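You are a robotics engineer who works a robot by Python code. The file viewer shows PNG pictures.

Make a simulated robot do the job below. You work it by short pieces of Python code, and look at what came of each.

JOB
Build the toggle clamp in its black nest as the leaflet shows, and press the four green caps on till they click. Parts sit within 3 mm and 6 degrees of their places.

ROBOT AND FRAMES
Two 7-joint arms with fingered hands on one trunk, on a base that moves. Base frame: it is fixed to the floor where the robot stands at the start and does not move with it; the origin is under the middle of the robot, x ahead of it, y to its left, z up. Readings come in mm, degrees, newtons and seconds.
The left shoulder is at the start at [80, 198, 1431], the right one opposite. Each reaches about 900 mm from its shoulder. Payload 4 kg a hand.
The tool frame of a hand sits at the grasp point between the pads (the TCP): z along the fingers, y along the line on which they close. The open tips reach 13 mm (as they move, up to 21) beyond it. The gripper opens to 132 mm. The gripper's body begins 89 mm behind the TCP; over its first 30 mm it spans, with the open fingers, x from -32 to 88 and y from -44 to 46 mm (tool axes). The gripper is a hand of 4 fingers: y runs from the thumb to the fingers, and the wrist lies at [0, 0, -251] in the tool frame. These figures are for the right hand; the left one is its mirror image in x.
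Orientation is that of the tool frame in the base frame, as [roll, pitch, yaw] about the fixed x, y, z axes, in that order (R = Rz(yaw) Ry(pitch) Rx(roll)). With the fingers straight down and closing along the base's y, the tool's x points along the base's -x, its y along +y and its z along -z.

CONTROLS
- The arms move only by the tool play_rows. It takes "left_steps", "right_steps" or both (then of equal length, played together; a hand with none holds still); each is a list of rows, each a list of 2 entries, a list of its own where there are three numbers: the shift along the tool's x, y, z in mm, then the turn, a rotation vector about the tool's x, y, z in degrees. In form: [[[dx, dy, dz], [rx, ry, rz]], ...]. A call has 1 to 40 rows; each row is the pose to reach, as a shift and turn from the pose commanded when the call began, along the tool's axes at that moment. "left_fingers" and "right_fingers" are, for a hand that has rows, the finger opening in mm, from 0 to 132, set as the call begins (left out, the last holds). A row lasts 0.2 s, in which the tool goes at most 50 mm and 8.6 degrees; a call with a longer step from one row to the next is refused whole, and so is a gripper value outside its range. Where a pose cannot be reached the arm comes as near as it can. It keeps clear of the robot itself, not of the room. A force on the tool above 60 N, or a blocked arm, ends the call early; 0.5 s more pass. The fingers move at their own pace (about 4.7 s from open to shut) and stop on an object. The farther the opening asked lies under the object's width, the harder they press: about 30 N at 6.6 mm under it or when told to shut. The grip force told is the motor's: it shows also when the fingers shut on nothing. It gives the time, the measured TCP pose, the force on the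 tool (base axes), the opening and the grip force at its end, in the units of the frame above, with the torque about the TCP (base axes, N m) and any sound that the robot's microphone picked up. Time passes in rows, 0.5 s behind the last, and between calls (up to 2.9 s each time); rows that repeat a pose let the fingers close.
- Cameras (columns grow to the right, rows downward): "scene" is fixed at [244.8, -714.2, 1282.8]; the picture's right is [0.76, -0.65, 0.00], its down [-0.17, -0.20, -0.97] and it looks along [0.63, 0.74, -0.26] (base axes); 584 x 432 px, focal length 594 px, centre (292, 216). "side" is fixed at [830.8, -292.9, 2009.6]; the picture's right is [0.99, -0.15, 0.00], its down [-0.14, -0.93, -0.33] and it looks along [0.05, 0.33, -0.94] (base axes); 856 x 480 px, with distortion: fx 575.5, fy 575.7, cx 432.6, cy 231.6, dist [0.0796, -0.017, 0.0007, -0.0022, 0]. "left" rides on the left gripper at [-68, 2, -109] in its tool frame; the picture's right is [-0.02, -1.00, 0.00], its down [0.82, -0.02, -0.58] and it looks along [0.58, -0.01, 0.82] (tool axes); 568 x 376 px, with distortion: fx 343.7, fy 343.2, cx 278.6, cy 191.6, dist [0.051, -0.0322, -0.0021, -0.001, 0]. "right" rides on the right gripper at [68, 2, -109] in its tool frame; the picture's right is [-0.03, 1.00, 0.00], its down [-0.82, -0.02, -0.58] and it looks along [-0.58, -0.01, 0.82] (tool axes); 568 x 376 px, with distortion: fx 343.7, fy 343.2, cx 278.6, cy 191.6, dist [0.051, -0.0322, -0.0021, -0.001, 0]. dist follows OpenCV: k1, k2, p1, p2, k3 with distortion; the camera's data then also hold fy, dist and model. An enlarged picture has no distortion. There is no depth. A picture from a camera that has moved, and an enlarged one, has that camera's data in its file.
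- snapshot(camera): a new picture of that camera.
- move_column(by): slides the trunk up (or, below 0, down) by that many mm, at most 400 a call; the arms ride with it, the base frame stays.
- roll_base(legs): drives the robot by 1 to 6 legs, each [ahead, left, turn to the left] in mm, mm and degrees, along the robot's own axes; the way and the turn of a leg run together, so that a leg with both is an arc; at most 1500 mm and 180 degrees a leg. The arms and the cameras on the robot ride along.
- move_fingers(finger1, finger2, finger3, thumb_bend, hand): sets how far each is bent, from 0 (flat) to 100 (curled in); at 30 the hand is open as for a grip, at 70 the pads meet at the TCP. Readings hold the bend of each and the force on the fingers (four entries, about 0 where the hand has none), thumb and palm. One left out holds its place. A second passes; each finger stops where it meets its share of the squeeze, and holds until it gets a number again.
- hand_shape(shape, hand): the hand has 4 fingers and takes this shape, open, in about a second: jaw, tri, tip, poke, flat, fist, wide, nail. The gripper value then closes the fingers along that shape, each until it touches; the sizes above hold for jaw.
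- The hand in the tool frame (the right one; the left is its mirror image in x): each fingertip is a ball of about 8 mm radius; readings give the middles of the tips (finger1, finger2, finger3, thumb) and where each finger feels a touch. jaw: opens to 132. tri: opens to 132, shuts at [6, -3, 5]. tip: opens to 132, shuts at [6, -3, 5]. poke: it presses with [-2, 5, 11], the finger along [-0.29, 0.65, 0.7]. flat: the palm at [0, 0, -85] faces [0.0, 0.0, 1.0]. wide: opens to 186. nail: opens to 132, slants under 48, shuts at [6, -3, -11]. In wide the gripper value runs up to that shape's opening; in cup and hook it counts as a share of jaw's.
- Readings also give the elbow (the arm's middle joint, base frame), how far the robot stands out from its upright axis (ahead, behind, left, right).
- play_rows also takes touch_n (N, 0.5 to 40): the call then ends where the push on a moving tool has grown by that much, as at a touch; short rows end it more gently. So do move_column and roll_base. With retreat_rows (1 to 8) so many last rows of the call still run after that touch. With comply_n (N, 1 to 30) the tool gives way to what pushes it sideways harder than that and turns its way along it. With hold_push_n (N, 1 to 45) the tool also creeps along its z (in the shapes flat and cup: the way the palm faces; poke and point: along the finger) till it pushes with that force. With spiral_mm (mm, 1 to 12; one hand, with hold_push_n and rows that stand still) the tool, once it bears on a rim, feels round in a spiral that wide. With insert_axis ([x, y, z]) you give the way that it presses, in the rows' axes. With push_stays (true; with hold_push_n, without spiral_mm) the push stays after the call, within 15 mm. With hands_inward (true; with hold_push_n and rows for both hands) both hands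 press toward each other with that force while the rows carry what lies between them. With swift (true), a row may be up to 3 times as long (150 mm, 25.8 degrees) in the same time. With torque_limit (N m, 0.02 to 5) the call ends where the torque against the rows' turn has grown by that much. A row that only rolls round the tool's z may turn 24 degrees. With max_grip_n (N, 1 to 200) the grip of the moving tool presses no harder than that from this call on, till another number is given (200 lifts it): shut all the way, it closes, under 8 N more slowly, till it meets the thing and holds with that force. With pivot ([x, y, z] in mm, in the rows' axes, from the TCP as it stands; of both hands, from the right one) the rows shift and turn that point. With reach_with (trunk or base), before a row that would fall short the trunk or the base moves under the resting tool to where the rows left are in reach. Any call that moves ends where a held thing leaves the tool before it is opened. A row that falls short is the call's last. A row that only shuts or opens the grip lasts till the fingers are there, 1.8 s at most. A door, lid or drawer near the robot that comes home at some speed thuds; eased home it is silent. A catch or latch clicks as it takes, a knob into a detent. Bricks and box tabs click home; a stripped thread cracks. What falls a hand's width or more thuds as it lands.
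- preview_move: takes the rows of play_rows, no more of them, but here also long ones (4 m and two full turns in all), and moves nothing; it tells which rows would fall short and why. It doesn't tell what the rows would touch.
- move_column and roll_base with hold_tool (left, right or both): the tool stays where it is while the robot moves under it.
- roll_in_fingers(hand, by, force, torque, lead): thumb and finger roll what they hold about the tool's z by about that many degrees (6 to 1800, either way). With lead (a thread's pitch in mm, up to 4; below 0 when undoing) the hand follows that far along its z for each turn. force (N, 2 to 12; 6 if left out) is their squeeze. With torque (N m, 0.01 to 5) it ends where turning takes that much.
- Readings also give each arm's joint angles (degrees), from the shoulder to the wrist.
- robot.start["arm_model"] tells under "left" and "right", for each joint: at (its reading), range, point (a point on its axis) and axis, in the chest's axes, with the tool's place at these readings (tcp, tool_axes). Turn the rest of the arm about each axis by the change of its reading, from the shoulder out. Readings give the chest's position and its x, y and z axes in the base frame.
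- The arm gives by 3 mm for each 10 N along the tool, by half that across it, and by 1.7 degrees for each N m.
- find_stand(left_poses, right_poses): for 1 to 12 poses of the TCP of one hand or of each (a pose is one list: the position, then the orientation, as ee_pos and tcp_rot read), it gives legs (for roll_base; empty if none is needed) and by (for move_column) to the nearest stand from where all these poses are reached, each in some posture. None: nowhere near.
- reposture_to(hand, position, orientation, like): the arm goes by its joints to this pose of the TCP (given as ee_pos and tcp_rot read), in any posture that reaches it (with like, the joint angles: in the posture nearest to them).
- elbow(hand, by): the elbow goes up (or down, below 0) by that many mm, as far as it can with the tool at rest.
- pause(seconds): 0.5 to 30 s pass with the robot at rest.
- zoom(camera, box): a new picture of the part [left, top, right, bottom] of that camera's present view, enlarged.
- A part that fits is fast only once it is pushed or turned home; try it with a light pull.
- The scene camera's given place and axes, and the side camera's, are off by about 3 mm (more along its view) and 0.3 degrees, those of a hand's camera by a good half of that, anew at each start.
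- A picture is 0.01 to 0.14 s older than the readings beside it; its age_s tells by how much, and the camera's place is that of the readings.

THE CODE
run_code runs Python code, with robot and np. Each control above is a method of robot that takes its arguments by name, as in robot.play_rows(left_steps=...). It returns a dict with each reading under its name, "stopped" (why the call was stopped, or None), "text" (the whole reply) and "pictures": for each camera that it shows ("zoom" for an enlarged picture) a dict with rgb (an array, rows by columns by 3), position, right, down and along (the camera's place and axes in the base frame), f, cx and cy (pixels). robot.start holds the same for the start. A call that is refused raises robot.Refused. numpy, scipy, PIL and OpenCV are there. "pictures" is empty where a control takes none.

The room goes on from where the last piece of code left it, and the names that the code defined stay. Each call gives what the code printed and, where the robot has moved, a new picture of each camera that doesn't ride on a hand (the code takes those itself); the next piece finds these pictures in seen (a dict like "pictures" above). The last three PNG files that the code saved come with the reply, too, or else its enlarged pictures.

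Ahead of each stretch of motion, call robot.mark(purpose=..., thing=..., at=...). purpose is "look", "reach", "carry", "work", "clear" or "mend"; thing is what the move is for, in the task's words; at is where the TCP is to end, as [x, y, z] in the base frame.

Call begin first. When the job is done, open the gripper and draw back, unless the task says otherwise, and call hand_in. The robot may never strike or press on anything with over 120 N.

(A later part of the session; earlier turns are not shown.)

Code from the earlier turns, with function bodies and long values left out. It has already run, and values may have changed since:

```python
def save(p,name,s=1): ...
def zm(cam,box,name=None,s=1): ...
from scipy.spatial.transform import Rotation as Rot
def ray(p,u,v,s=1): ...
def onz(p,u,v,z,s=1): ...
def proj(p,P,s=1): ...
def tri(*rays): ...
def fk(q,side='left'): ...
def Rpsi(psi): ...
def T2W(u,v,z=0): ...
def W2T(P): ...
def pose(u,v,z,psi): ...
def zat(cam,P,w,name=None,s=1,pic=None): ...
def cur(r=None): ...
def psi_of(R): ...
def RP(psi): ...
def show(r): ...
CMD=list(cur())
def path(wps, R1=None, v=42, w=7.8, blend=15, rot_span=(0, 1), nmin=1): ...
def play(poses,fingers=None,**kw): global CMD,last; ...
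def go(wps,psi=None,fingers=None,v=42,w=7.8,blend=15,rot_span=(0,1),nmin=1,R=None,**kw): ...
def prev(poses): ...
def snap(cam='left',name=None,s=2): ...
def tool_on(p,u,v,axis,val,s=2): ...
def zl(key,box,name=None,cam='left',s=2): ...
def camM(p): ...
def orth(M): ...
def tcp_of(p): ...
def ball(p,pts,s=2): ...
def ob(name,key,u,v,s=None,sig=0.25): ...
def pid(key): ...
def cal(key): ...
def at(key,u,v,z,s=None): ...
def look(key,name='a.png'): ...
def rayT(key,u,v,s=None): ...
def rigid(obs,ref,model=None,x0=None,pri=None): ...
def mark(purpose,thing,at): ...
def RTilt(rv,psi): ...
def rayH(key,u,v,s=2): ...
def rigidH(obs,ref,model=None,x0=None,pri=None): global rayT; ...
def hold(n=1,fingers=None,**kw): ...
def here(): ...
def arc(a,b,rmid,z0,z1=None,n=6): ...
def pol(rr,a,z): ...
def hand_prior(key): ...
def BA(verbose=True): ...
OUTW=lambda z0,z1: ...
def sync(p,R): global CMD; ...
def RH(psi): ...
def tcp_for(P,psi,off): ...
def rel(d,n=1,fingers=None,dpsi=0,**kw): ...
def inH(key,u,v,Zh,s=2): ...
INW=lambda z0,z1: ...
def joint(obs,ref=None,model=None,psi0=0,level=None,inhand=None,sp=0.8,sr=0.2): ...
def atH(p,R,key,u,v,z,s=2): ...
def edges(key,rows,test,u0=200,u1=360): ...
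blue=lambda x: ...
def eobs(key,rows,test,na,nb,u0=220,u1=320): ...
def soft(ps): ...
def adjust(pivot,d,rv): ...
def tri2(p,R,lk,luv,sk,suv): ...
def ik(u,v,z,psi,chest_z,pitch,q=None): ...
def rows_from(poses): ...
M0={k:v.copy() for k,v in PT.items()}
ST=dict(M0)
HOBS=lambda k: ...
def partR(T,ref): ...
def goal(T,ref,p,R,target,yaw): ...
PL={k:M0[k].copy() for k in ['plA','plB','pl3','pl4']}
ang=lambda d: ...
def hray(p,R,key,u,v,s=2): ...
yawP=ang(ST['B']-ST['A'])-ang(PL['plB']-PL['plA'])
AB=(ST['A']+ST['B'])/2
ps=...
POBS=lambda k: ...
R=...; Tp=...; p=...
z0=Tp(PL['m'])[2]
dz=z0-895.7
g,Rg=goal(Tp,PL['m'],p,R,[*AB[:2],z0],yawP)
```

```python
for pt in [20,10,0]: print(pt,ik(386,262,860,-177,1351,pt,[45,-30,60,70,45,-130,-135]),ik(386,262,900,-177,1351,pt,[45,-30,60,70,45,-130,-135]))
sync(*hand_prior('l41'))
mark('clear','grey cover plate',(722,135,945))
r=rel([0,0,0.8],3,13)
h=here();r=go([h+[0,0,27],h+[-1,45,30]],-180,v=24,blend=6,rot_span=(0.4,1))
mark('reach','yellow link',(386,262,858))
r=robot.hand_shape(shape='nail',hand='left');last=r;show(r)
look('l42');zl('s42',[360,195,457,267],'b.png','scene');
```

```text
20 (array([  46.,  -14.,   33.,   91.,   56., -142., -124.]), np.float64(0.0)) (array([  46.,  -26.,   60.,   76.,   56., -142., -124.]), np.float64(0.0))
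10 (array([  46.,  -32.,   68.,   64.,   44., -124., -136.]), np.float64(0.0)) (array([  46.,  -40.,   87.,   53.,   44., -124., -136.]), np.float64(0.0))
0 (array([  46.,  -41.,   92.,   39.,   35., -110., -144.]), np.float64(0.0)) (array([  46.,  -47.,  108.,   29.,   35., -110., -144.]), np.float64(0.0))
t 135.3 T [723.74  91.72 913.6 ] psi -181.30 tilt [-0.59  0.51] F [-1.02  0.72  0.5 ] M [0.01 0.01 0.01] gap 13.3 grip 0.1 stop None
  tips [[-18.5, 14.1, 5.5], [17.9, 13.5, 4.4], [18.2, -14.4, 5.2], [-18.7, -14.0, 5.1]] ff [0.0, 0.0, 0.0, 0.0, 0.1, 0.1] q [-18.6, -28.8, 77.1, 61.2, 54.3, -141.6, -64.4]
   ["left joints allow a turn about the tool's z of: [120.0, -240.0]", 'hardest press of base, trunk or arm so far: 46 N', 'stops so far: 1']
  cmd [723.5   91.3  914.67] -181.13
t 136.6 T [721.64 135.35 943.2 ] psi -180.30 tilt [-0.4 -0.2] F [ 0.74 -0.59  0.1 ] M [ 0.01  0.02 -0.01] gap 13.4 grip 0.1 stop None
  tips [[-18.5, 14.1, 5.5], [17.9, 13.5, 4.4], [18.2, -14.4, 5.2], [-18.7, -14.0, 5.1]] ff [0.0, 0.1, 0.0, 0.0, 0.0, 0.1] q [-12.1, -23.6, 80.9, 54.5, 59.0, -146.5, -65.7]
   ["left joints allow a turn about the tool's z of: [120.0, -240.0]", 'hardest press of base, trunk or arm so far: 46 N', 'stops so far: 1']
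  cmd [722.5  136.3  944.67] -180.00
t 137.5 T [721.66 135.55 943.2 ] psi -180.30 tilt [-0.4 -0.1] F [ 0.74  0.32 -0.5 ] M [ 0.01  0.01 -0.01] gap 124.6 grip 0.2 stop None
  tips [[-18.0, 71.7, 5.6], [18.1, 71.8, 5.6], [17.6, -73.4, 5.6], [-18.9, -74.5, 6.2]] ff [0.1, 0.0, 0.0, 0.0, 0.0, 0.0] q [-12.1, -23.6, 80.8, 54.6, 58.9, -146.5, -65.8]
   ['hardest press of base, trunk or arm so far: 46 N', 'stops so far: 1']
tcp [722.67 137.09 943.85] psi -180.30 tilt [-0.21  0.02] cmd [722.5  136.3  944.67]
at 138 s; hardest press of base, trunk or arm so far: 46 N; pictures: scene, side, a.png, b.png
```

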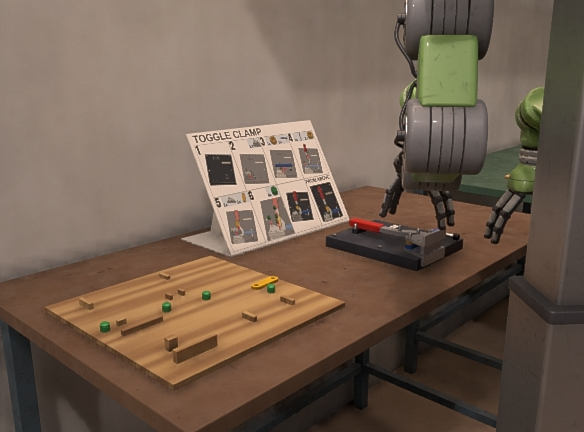

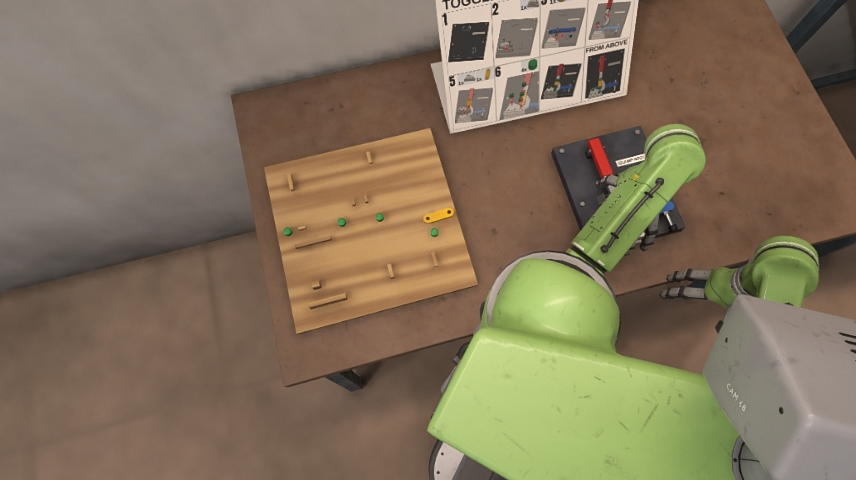

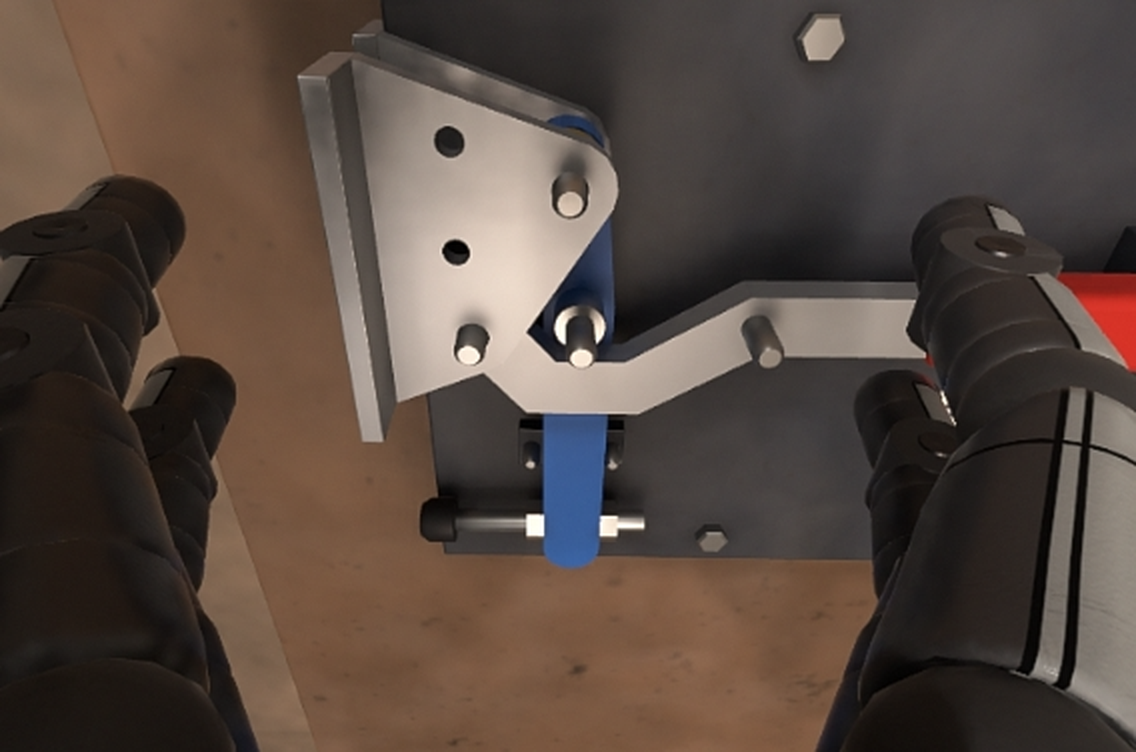

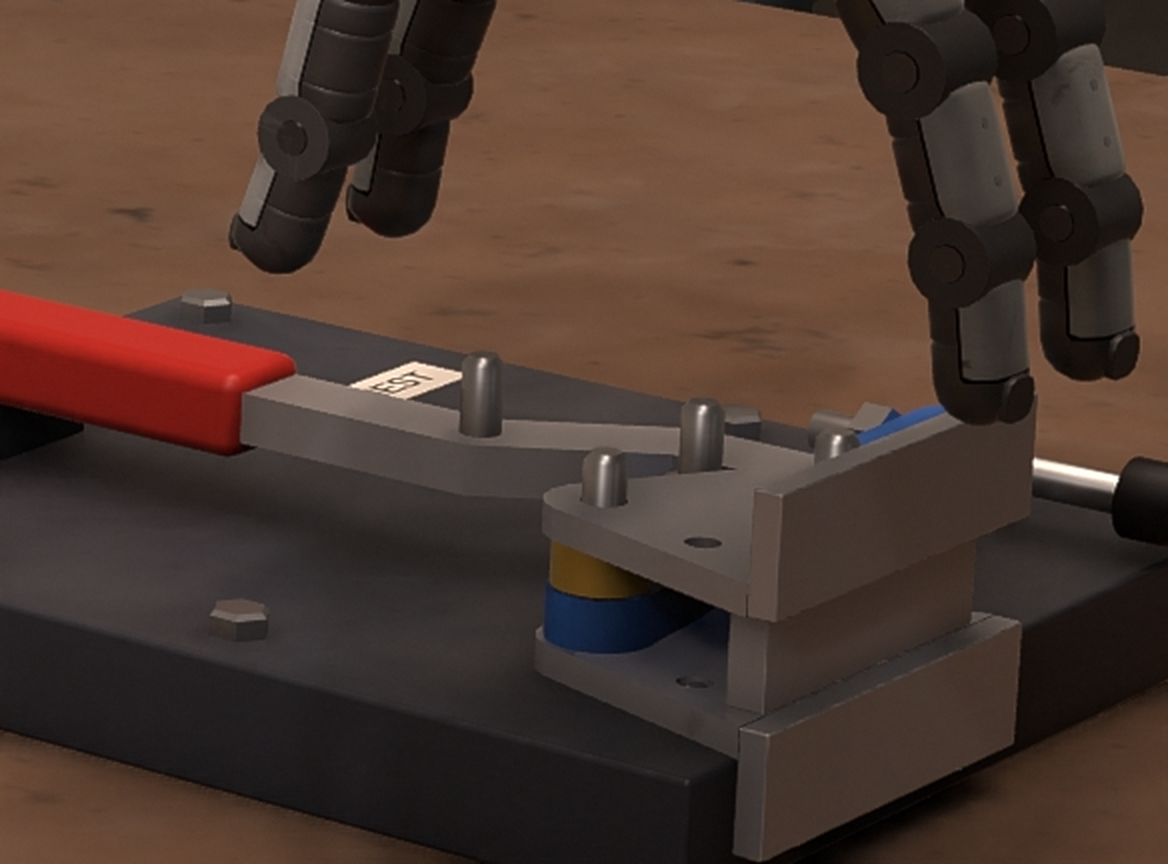

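```python
zl('l42a',[200,70,420,216])
p,R=joint([('S','A','l42',569.5,204),('S','B','l42',469,352),('S','boltL','l42',824,40),('S','boltR','l42',712,542),('S','n_fr','l42',443,553)])
print([atH(p,R,'l42',*uv,905.3) for uv in [(580.5,357),(770,357)]])
LK={'h1':M0['link1'].copy(),'h2':M0['link2'].copy()};LK['m']=(LK['h1']+LK['h2'])/2;aL=ang(LK['h2']-LK['h1']);print(LK,aL,M0['cap4'],RH(aL).T@(M0['cap4']-LK['m']))
gL=LK['m']+RH(aL)@[11.5,0,0];gL[2]=0
sync(p,R)
ps=soft(path([pol(412,42,943),pol(420,56,935),pol(410,76,920),gL+[4,18,903],gL+[0,0,892],gL+[0,0,880]],RP(aL-180),blend=10,v=34));print(len(ps));prev(ps)
r=play(ps,30);look('l43');zl('s43',[215,235,312,307],'b.png','scene');
```

```text
hand [721.67 137.43 942.9 ] d [-0.49  1.11 -0.62 -0.03 -0.02  0.15] cmd [722.5  136.3  944.67] res/sig [2.8, 2.2, 1.5, 1.9, 1.8]
[array([749.19, 145.4 , 905.3 ]), array([748.26, 193.06, 905.3 ])]
{'h1': array([358.01, 259.92, 854.51]), 'h2': array([405.7 , 262.38, 854.52]), 'm': array([381.85, 261.15, 854.52])} 2.9588752525335846 [362.91 225.03 863.15] [-20.78 -35.1    8.63]
17
every row is in reach
left fingertips at the last pose, as now bent (base frame): [[916.0, 70.0, 873.0], [952.0, 76.0, 874.0], [928.0, 220.0, 873.0], [891.0, 215.0, 873.0]]
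t 141.9 T [395.85 261.23 878.6 ] psi -177.10 tilt [ 0.31 -0.18] F [0.17 0.58 0.4 ] M [-0.06  0.05 -0.01] gap 30.0 grip 0.1 stop None
  tips [[-18.3, 23.0, -11.3], [17.1, 22.4, -10.9], [17.7, -22.9, -10.9], [-18.9, -22.7, -10.7]] ff [0.0, 0.1, 0.1, 0.0, 0.1, 0.0] q [44.7, -28.4, 62.7, 75.2, 55.2, -141.1, -123.4]
   ["left joints allow a turn about the tool's z of: [60.0, -160.0]", 'hardest press of base, trunk or arm so far: 46 N', 'stops so far: 1']
  cmd [393.34 261.74 880.  ] -177.04
tcp [394.46 261.49 879.34] psi -176.99 tilt [0.37 0.  ] cmd [393.34 261.74 880.  ]
at 142 s; hardest press of base, trunk or arm so far: 46 N; pictures: scene, side, a.png, b.png
```

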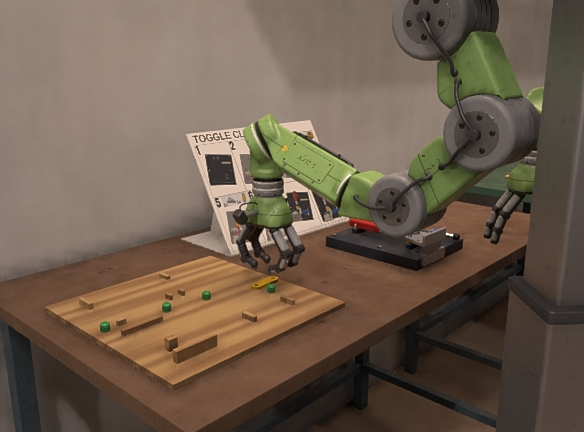

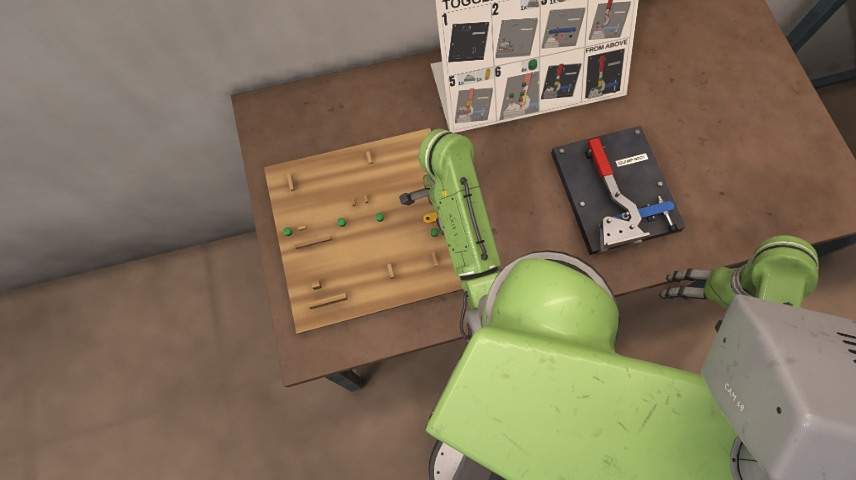

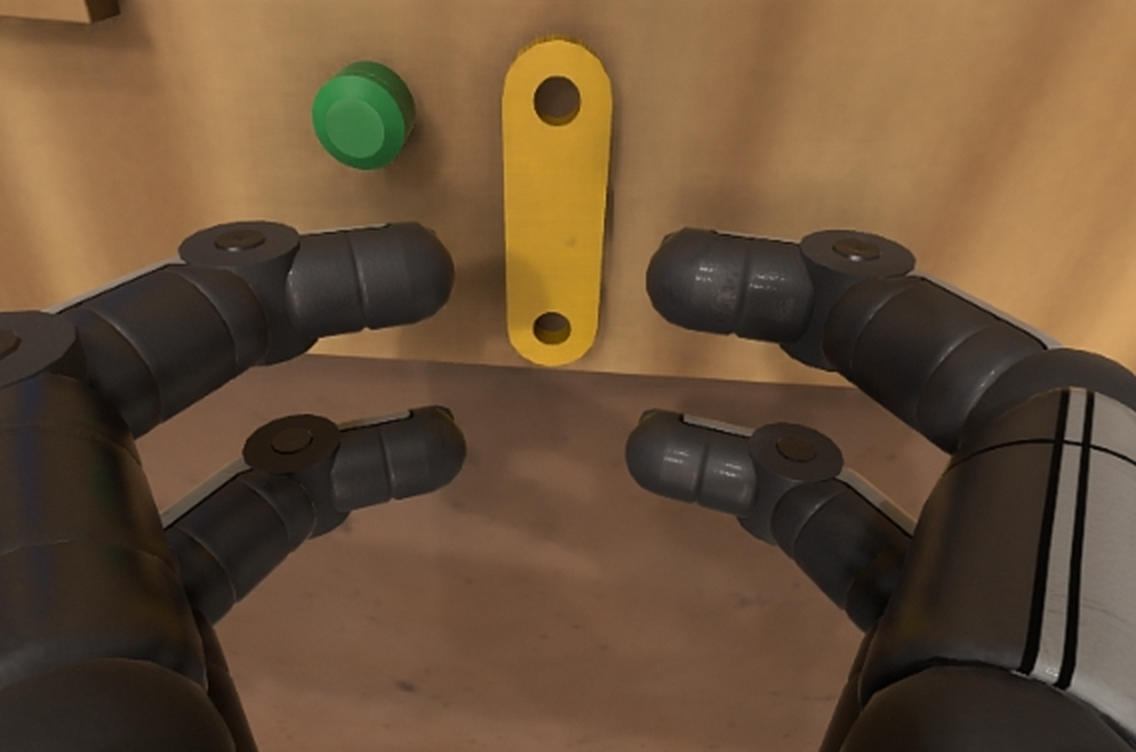

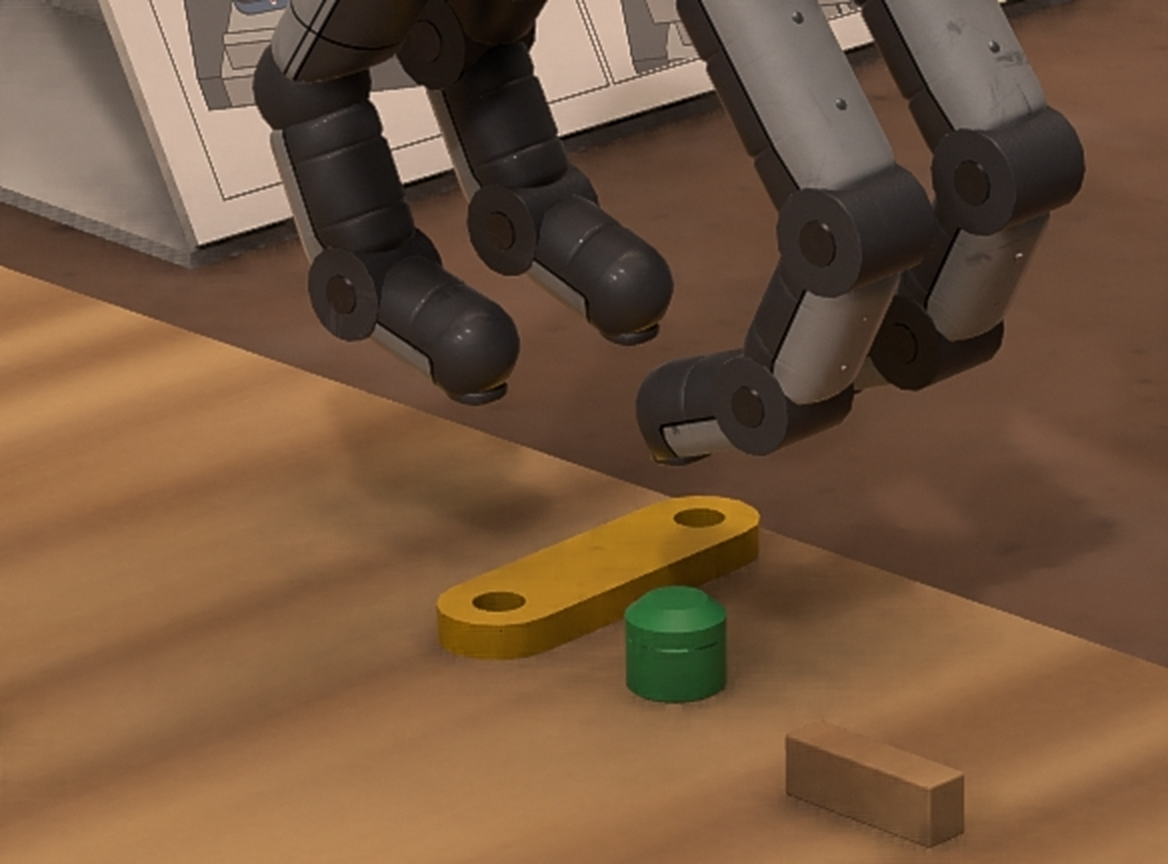

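```python
import inspect
print(CMD, here())
print(LK, ST)
```

```text
[array([920.65, 146.22, 880.  ]), array([[ 0.99,  0.17,  0.  ],
       [ 0.17, -0.99, -0.  ],
       [ 0.  ,  0.  , -1.  ]])] [393.34 261.74 880.  ]
{'h1': array([358.01, 259.92, 854.51]), 'h2': array([405.7 , 262.38, 854.52]), 'm': array([381.85, 261.15, 854.52])} {'armhole': array([233.68, 165.  , 868.4 ]), 'armpin': array([273.4 , 168.53, 893.94]), 'bar1': array([ 74.  , 267.79, 857.84]), 'bh1': array([ 88.91, 150.5 , 874.17]), 'bh2': array([114.92, 150.53, 874.17]), 'blk1': array([103.7 , 311.09, 858.05]), 'boltL': array([681.99, 201.04, 869.16]), 'boltR': array([856.42, 200.64, 869.21]), 'cap1': array([ 65.66, 308.08, 863.17]), 'cap2': array([179.63, 299.04, 863.13]), 'cap3': array([259.5 , 288.98, 863.14]), 'cap4': array([362.91, 225.03, 863.15]), 'fl_fl': array([ 73.19, 125.69, 874.16]), 'fl_fr': array([160.48, 125.86, 874.19]), 'hhole': array([ 72.35, 433.01, 870.74]), 'hpin': array([148.4 , 432.82, 885.78]), 'link1': array([358.01, 259.92, 854.51]), 'link2': array([405.7 , 262.38, 854.52]), 'n_bl': array([667.49, 344.63, 863.59]), 'n_fl': array([667.52,  96.09, 863.6 ]), 'n_fr': array([870.71,  96.25, 863.6 ]), 'na1': array([808.6 , 158.68, 879.25]), 'na2': array([808.55, 131.32, 879.24]), 'nh1': array([732.87, 307.01, 888.05]), 'nh2': array([764.44, 306.95, 888.09]), 'np1': array([698.57, 113.94, 869.72]), 'np2': array([724.59, 114.04, 869.73]), 'pinA': array([ 98.78, 177.49, 909.7 ]), 'pinB': array([138.87, 153.6 , 909.73]), 'pl3': array([369.64, 414.9 , 854.65]), 'pl4': array([383.38, 392.82, 854.67]), 'plA': array([355.25, 387.05, 854.63]), 'plB': array([354.52, 433.45, 854.67]), 'rib_bl': array([ 81.17, 139.12, 894.3 ]), 'rib_br': array([152.61, 139.26, 894.3 ]), 'rib_fl': array([ 81.24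, 131.96, 894.3 ]), 'rib_fr': array([152.53, 132.08, 894.27]), 'sp1': array([ 88.67, 340.8 , 858.71]), 'sp2': array([159.51, 359.26, 858.74]), 'B': array([748.93, 117.21, 905.3 ]), 'Nrib_bl': array([690.7 , 102.5 , 890.25]), 'Nrib_br': array([762.48, 102.85, 890.19]), 'Nrib_fl': array([690.92,  95.1 , 890.21]), 'Nrib_fr': array([762.37,  95.58, 890.19]), 'A': array([708.95, 141.91, 905.3 ]), 'lab_bl': array([786.5 , 277.73, 864.86]), 'lab_br': array([856.42, 277.72, 864.86]), 'lab_fl': array([786.36, 263.6 , 864.85]), 'lab_fr': array([856.49, 263.81, 864.85]), 'hc1': array([151.37, 423.88, 870.72]), 'hc2': array([145.92, 441.77, 870.71]), 'hk1': array([119.54, 402.77, 870.67]), 'hk2': array([ 86.82, 403.02, 870.72]), 'hr1': array([196.63, 424.04, 870.72]), 'hr2': array([197.03, 442.41, 870.66]), 'C': array([748.96, 145.42, 905.3 ]), 'D': array([748.13, 192.74, 905.38])}
at 142 s; hardest press of base, trunk or arm so far: 46 N; pictures: none, as the robot has not moved
```

```python
look('l44','a.png')
p=robot.snapshot(camera='scene')['pictures']['scene']; save(p,'b.png',2)
p=robot.snapshot(camera='side')['pictures']['side']; save(p,'c.png',1.5)
print(last['text'])
```

```text
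tcp [394.46 261.49 879.34] psi -176.99 tilt [0.37 0.  ] cmd [393.34 261.74 880.  ]
time: 141.9
left_ee_pos: [923.2, 146.0, 878.6]
left_tcp_rot: [179.8, -0.3, 9.5]
left_contact_force: [0.1, 0.6, 0.4]
left_torque: [-0.06, 0.04, -0.01]
left_finger_gap: 30.0
left_grasp_force: 0.1
left_shape: nail
left_bend: [66.0, 66.0, 66.0, 50.0]
left_finger forces: [0.0, 0.1, 0.1, 0.0, 0.1, 0.0]
left_fingertips: [[-18.3, 23.0, -11.3], [17.1, 22.4, -10.9], [17.7, -22.9, -10.9], [-18.9, -22.7, -10.7]]
left_joint angles: [44.7, -28.4, 62.7, 75.2, 55.2, -141.1, -123.4]
left_elbow: [961.4, -154.8, 1062.7]
right_ee_pos: [1378.5, -134.4, 922.2]
right_tcp_rot: [-179.9, 0.1, -126.7]
right_contact_force: [0.7, 0.5, 0.0]
right_torque: [-0.03, -0.01, 0.0]
right_finger_gap: 131.9
right_grasp_force: 0.0
right_shape: jaw
right_bend: [30.0, 30.0, 30.0, 30.0]
right_finger forces: [0.1, 0.0, 0.1, 0.0, 0.1, 0.0]
right_fingertips: [[18.2, 74.8, 5.1], [-17.5, 73.4, 4.9], [-18.4, -73.4, 4.8], [18.3, -73.7, 4.8]]
right_joint angles: [-19.3, -36.6, 70.0, 82.3, 66.6, -155.7, -4.0]
right_elbow: [1292.7, -412.8, 1074.2]
left joints allow a turn about the tool's z of: [60.0, -160.0]
trunk travel left (down, up): [-739.0, 101.0]
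robot x, y, heading: [1077.0, -381.9, 53.0]
stands out: [425.0, 275.0, 511.0, 300.0]
chest position: [1076.4, -378.7, 1328.8]
chest axes: [[0.6003, 0.7998, -0.0011], [-0.7998, 0.6003, -0.0007], [0.0001, 0.0012, 1.0]]
hardest press of base, trunk or arm so far: 46 N
stops so far: 1
at 142 s; hardest press of base, trunk or arm so far: 46 N; pictures: a.png, b.png, c.png
```

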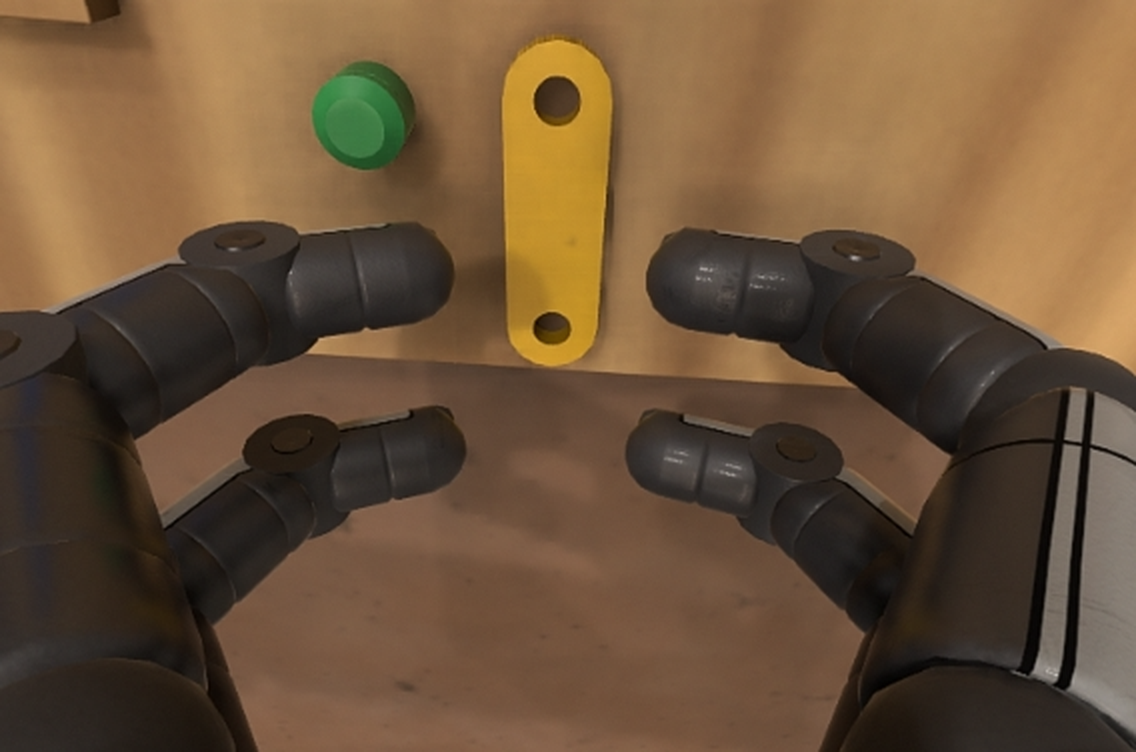

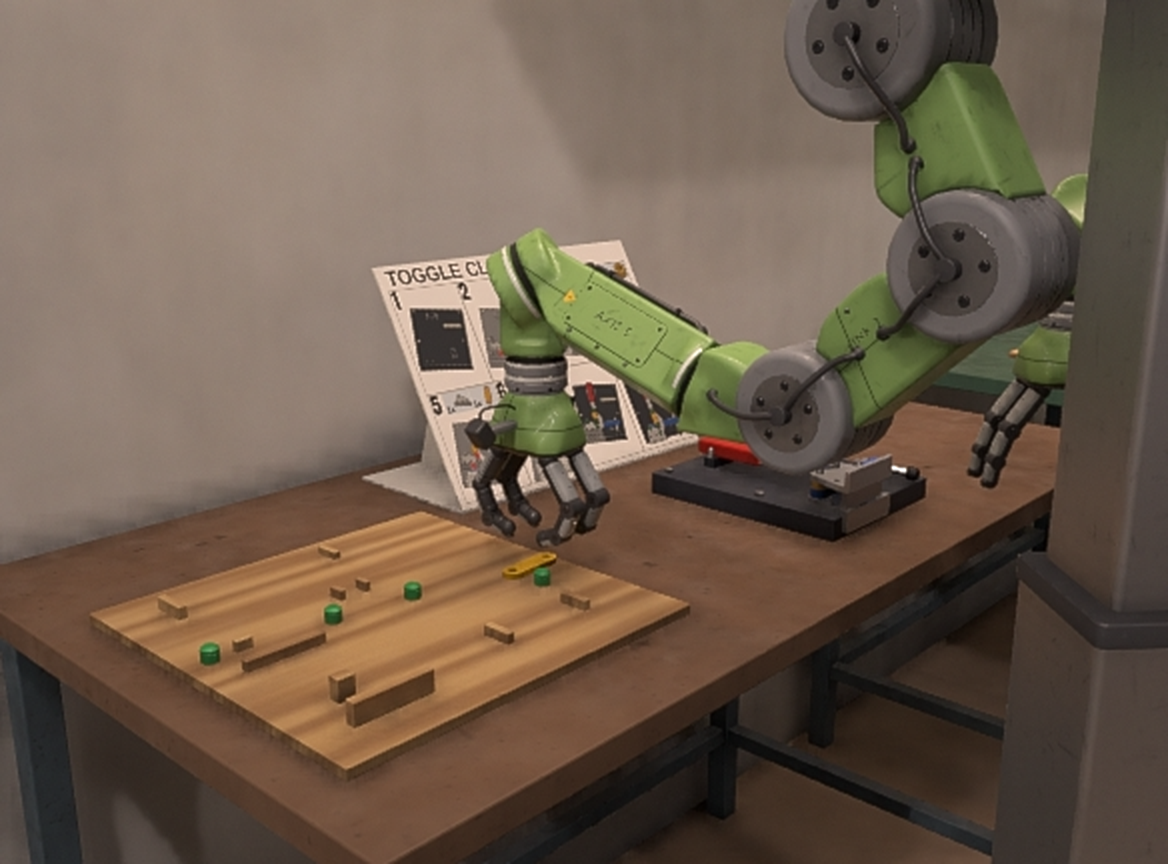

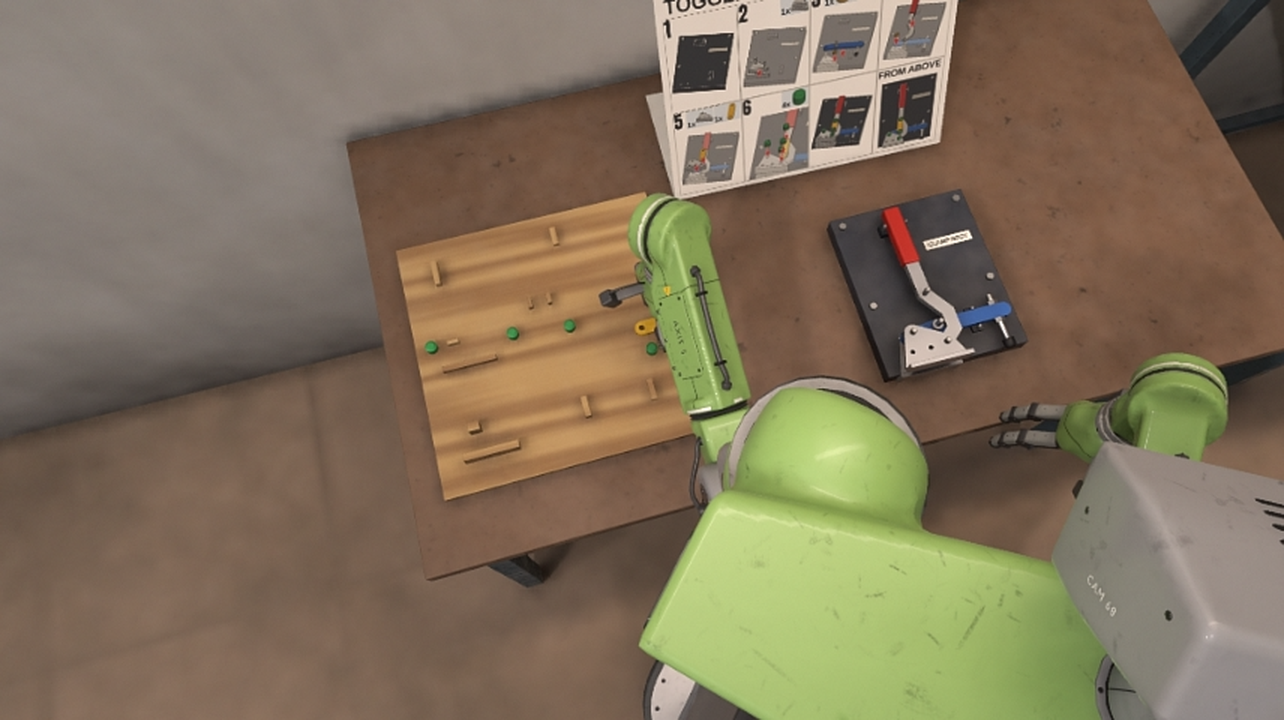

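```python
p,R=joint([('S','link1','l44',557,101),('S','link2','l44',552,328),('S','cap4','l44',355,127)])
print(Rot.from_matrix(R).as_euler('xyz',degrees=True))
g=LK['m']+RH(aL)@np.array([17.,0,0]);print(g, g-p)
zl('l44z',[120,10,330,150],'a.png')
```

```text
hand [394.04 261.01 878.96] d [-1.11 -0.36 -0.01 -0.    0.04  0.04] cmd [393.34 261.74 880.  ] res/sig [0.1, 0.5, 0.8]
[   0.11    0.29 -177.01]
[398.83 262.03 854.52] [  4.79   1.02 -24.44]
at 142 s; hardest press of base, trunk or arm so far: 46 N; pictures: a.png
```

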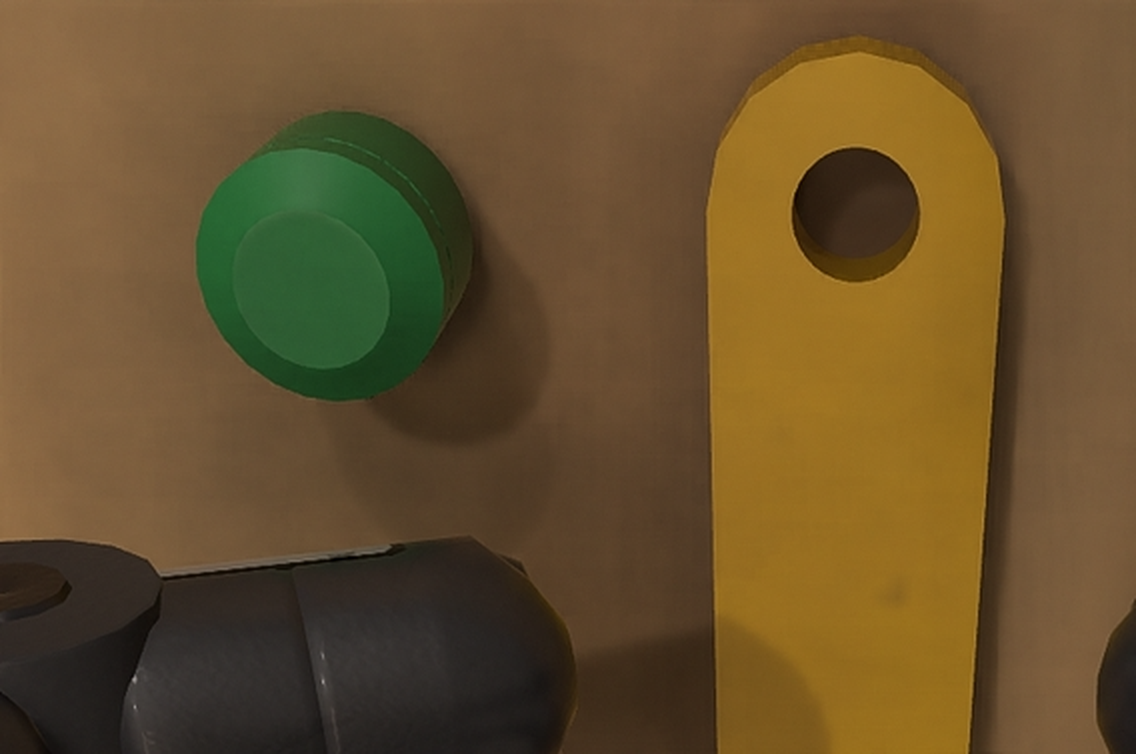

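```python
mark('reach','yellow link',(398.6,262.3,849))
r=go([(398.4,262.4,869),(398.5,262.4,854)],psi=-177.04,v=5,blend=3,touch_n=3)
look('l45','a.png')
zl('s45',[225,250,322,322],'b.png',cam='scene')
```

```text
t 144.0 T [399.07 261.26 853.6 ] psi -177.10 tilt [ 0.3  -0.08] F [-0.31 -0.06  0.4 ] M [0.01 0.03 0.02] gap 30.0 grip 0.0 stop None
  tips [[-18.3, 23.0, -11.3], [17.1, 22.4, -10.9], [17.7, -22.9, -10.9], [-18.9, -22.7, -10.7]] ff [0.0, 0.0, 0.1, 0.0, 0.0, 0.0] q [44.0, -24.8, 53.9, 78.3, 52.2, -137.1, -125.6]
   ["left joints allow a turn about the tool's z of: [60.0, -220.0]", 'hardest press of base, trunk or arm so far: 46 N', 'stops so far: 1']
  cmd [398.5 262.4 854. ] -177.04
tcp [397.73 262.46 853.14] psi -176.86 tilt [0.36 0.1 ] cmd [398.5 262.4 854. ]
at 144 s; hardest press of base, trunk or arm so far: 46 N; pictures: scene, side, a.png, b.png
```

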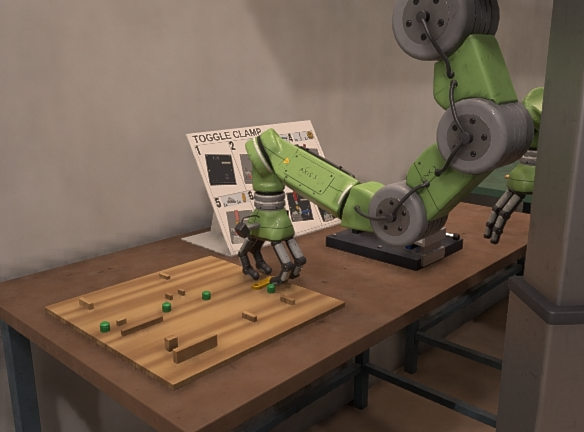

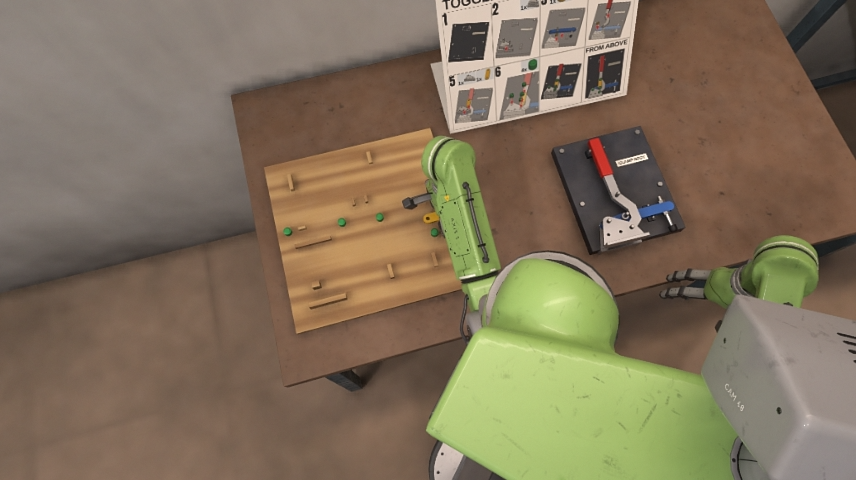

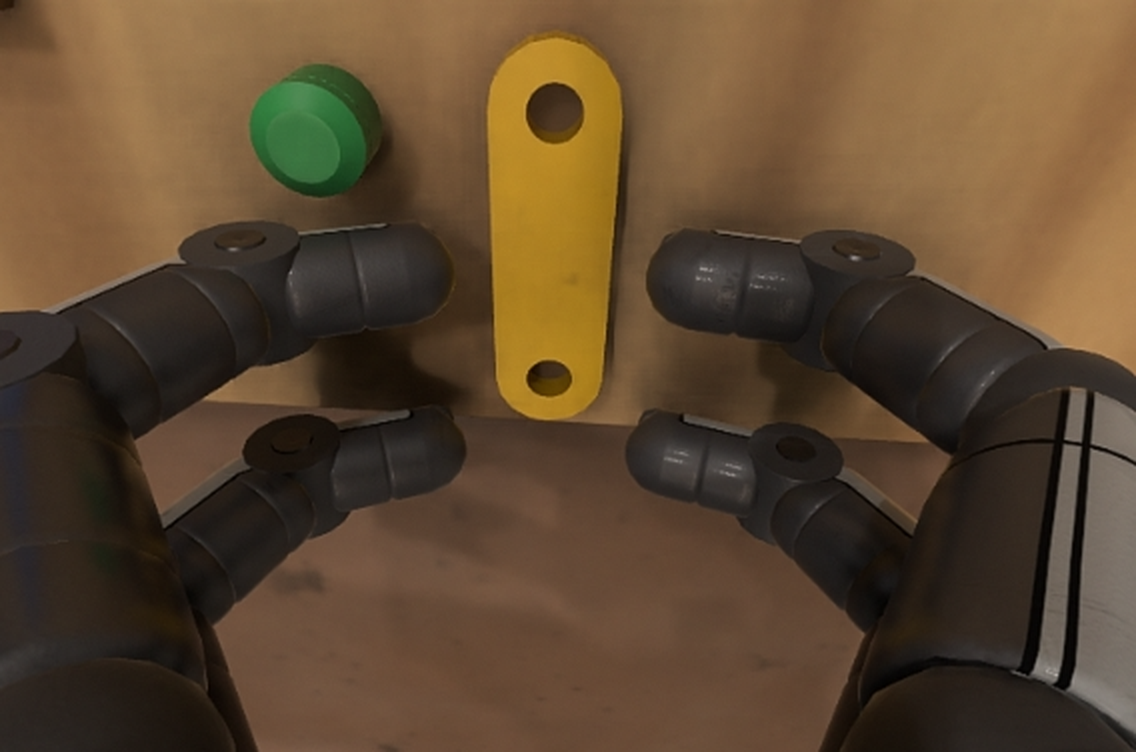

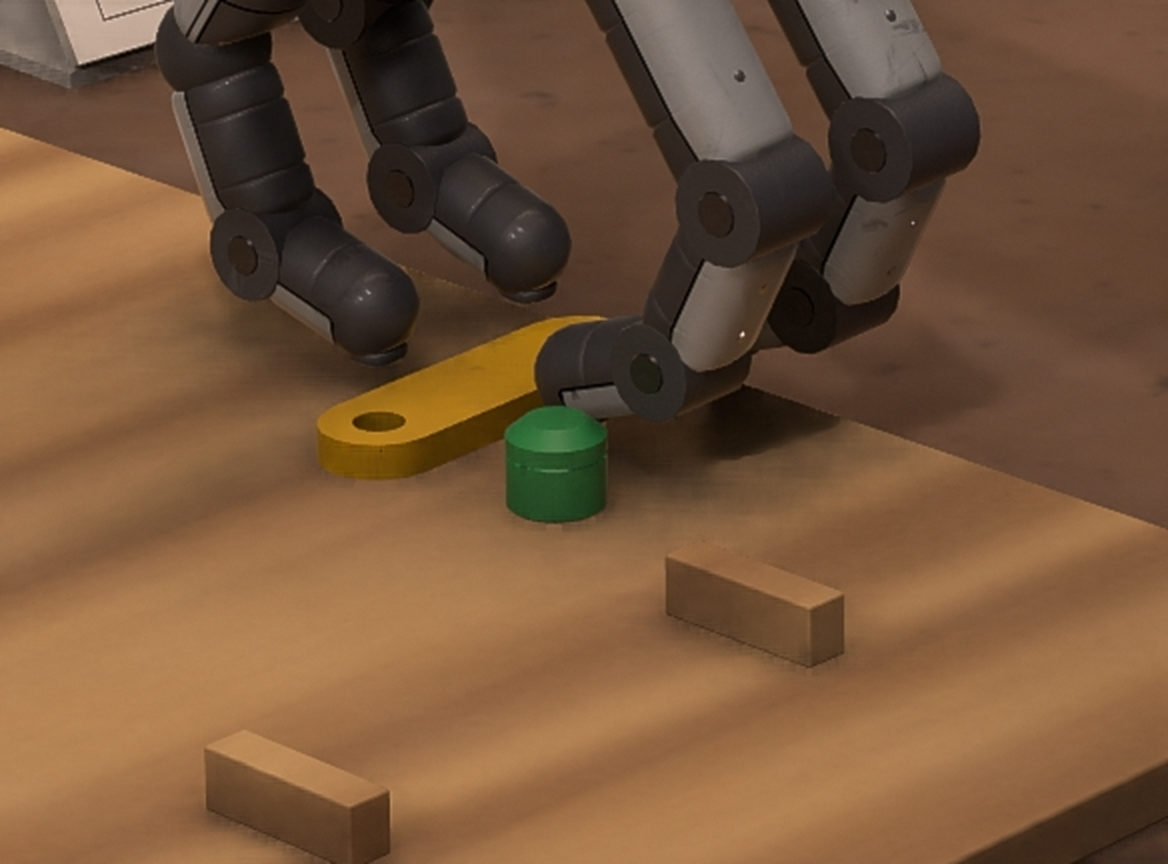

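```python
p,R=joint([('S','link1','l45',555,112),('S','link2','l45',549,377),('S','cap4','l45',302,146)])
print('cap in hand',R.T@(ST['cap4']-p),'link mid',R.T@(LK['m']-p))
if (R.T@(ST['cap4']-p))[0]>36.3:
    r=hold(5,hold_push_n=3)
    look('l46','a.png')
    zl('s46',[225,250,322,322],'b.png',cam='scene')
```

```text
hand [398.48 261.65 853.39] d [ 0.07 -0.21  0.02  0.01 -0.01  0.01] cmd [398.5 262.4 854. ] res/sig [0.6, 0.3, 0.5]
cap in hand [37.39 34.69  9.98] link mid [16.62 -0.38  1.23]
t 145.3 T [397.56 261.24 847.6 ] psi -177.20 tilt [ 0.31 -0.19] F [-0.39  0.15  0.3 ] M [ 0.01 -0.02  0.01] gap 30.0 grip 0.1 stop None
  tips [[-18.3, 23.0, -11.3], [17.1, 22.4, -10.9], [17.7, -22.9, -10.9], [-18.9, -22.7, -10.7]] ff [0.2, 0.1, 0.0, 0.1, 0.2, 0.0] q [44.0, -24.5, 52.9, 78.3, 51.4, -135.9, -126.5]
   ['left_mean force: [-0.19, -0.08, -0.17]', 'right_mean force: [0.14, 0.06, 0.01]', "left joints allow a turn about the tool's z of: [50.0, -210.0]", 'hardest press of base, trunk or arm so far: 46 N', 'stops so far: 1']
  cmd [397.56 261.24 847.6 ] -177.20
tcp [398.   261.28 848.36] psi -176.87 tilt [ 0.39 -0.08] cmd [397.56 261.24 847.6 ]
at 145 s; hardest press of base, trunk or arm so far: 46 N; pictures: scene, side, a.png, b.png
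```

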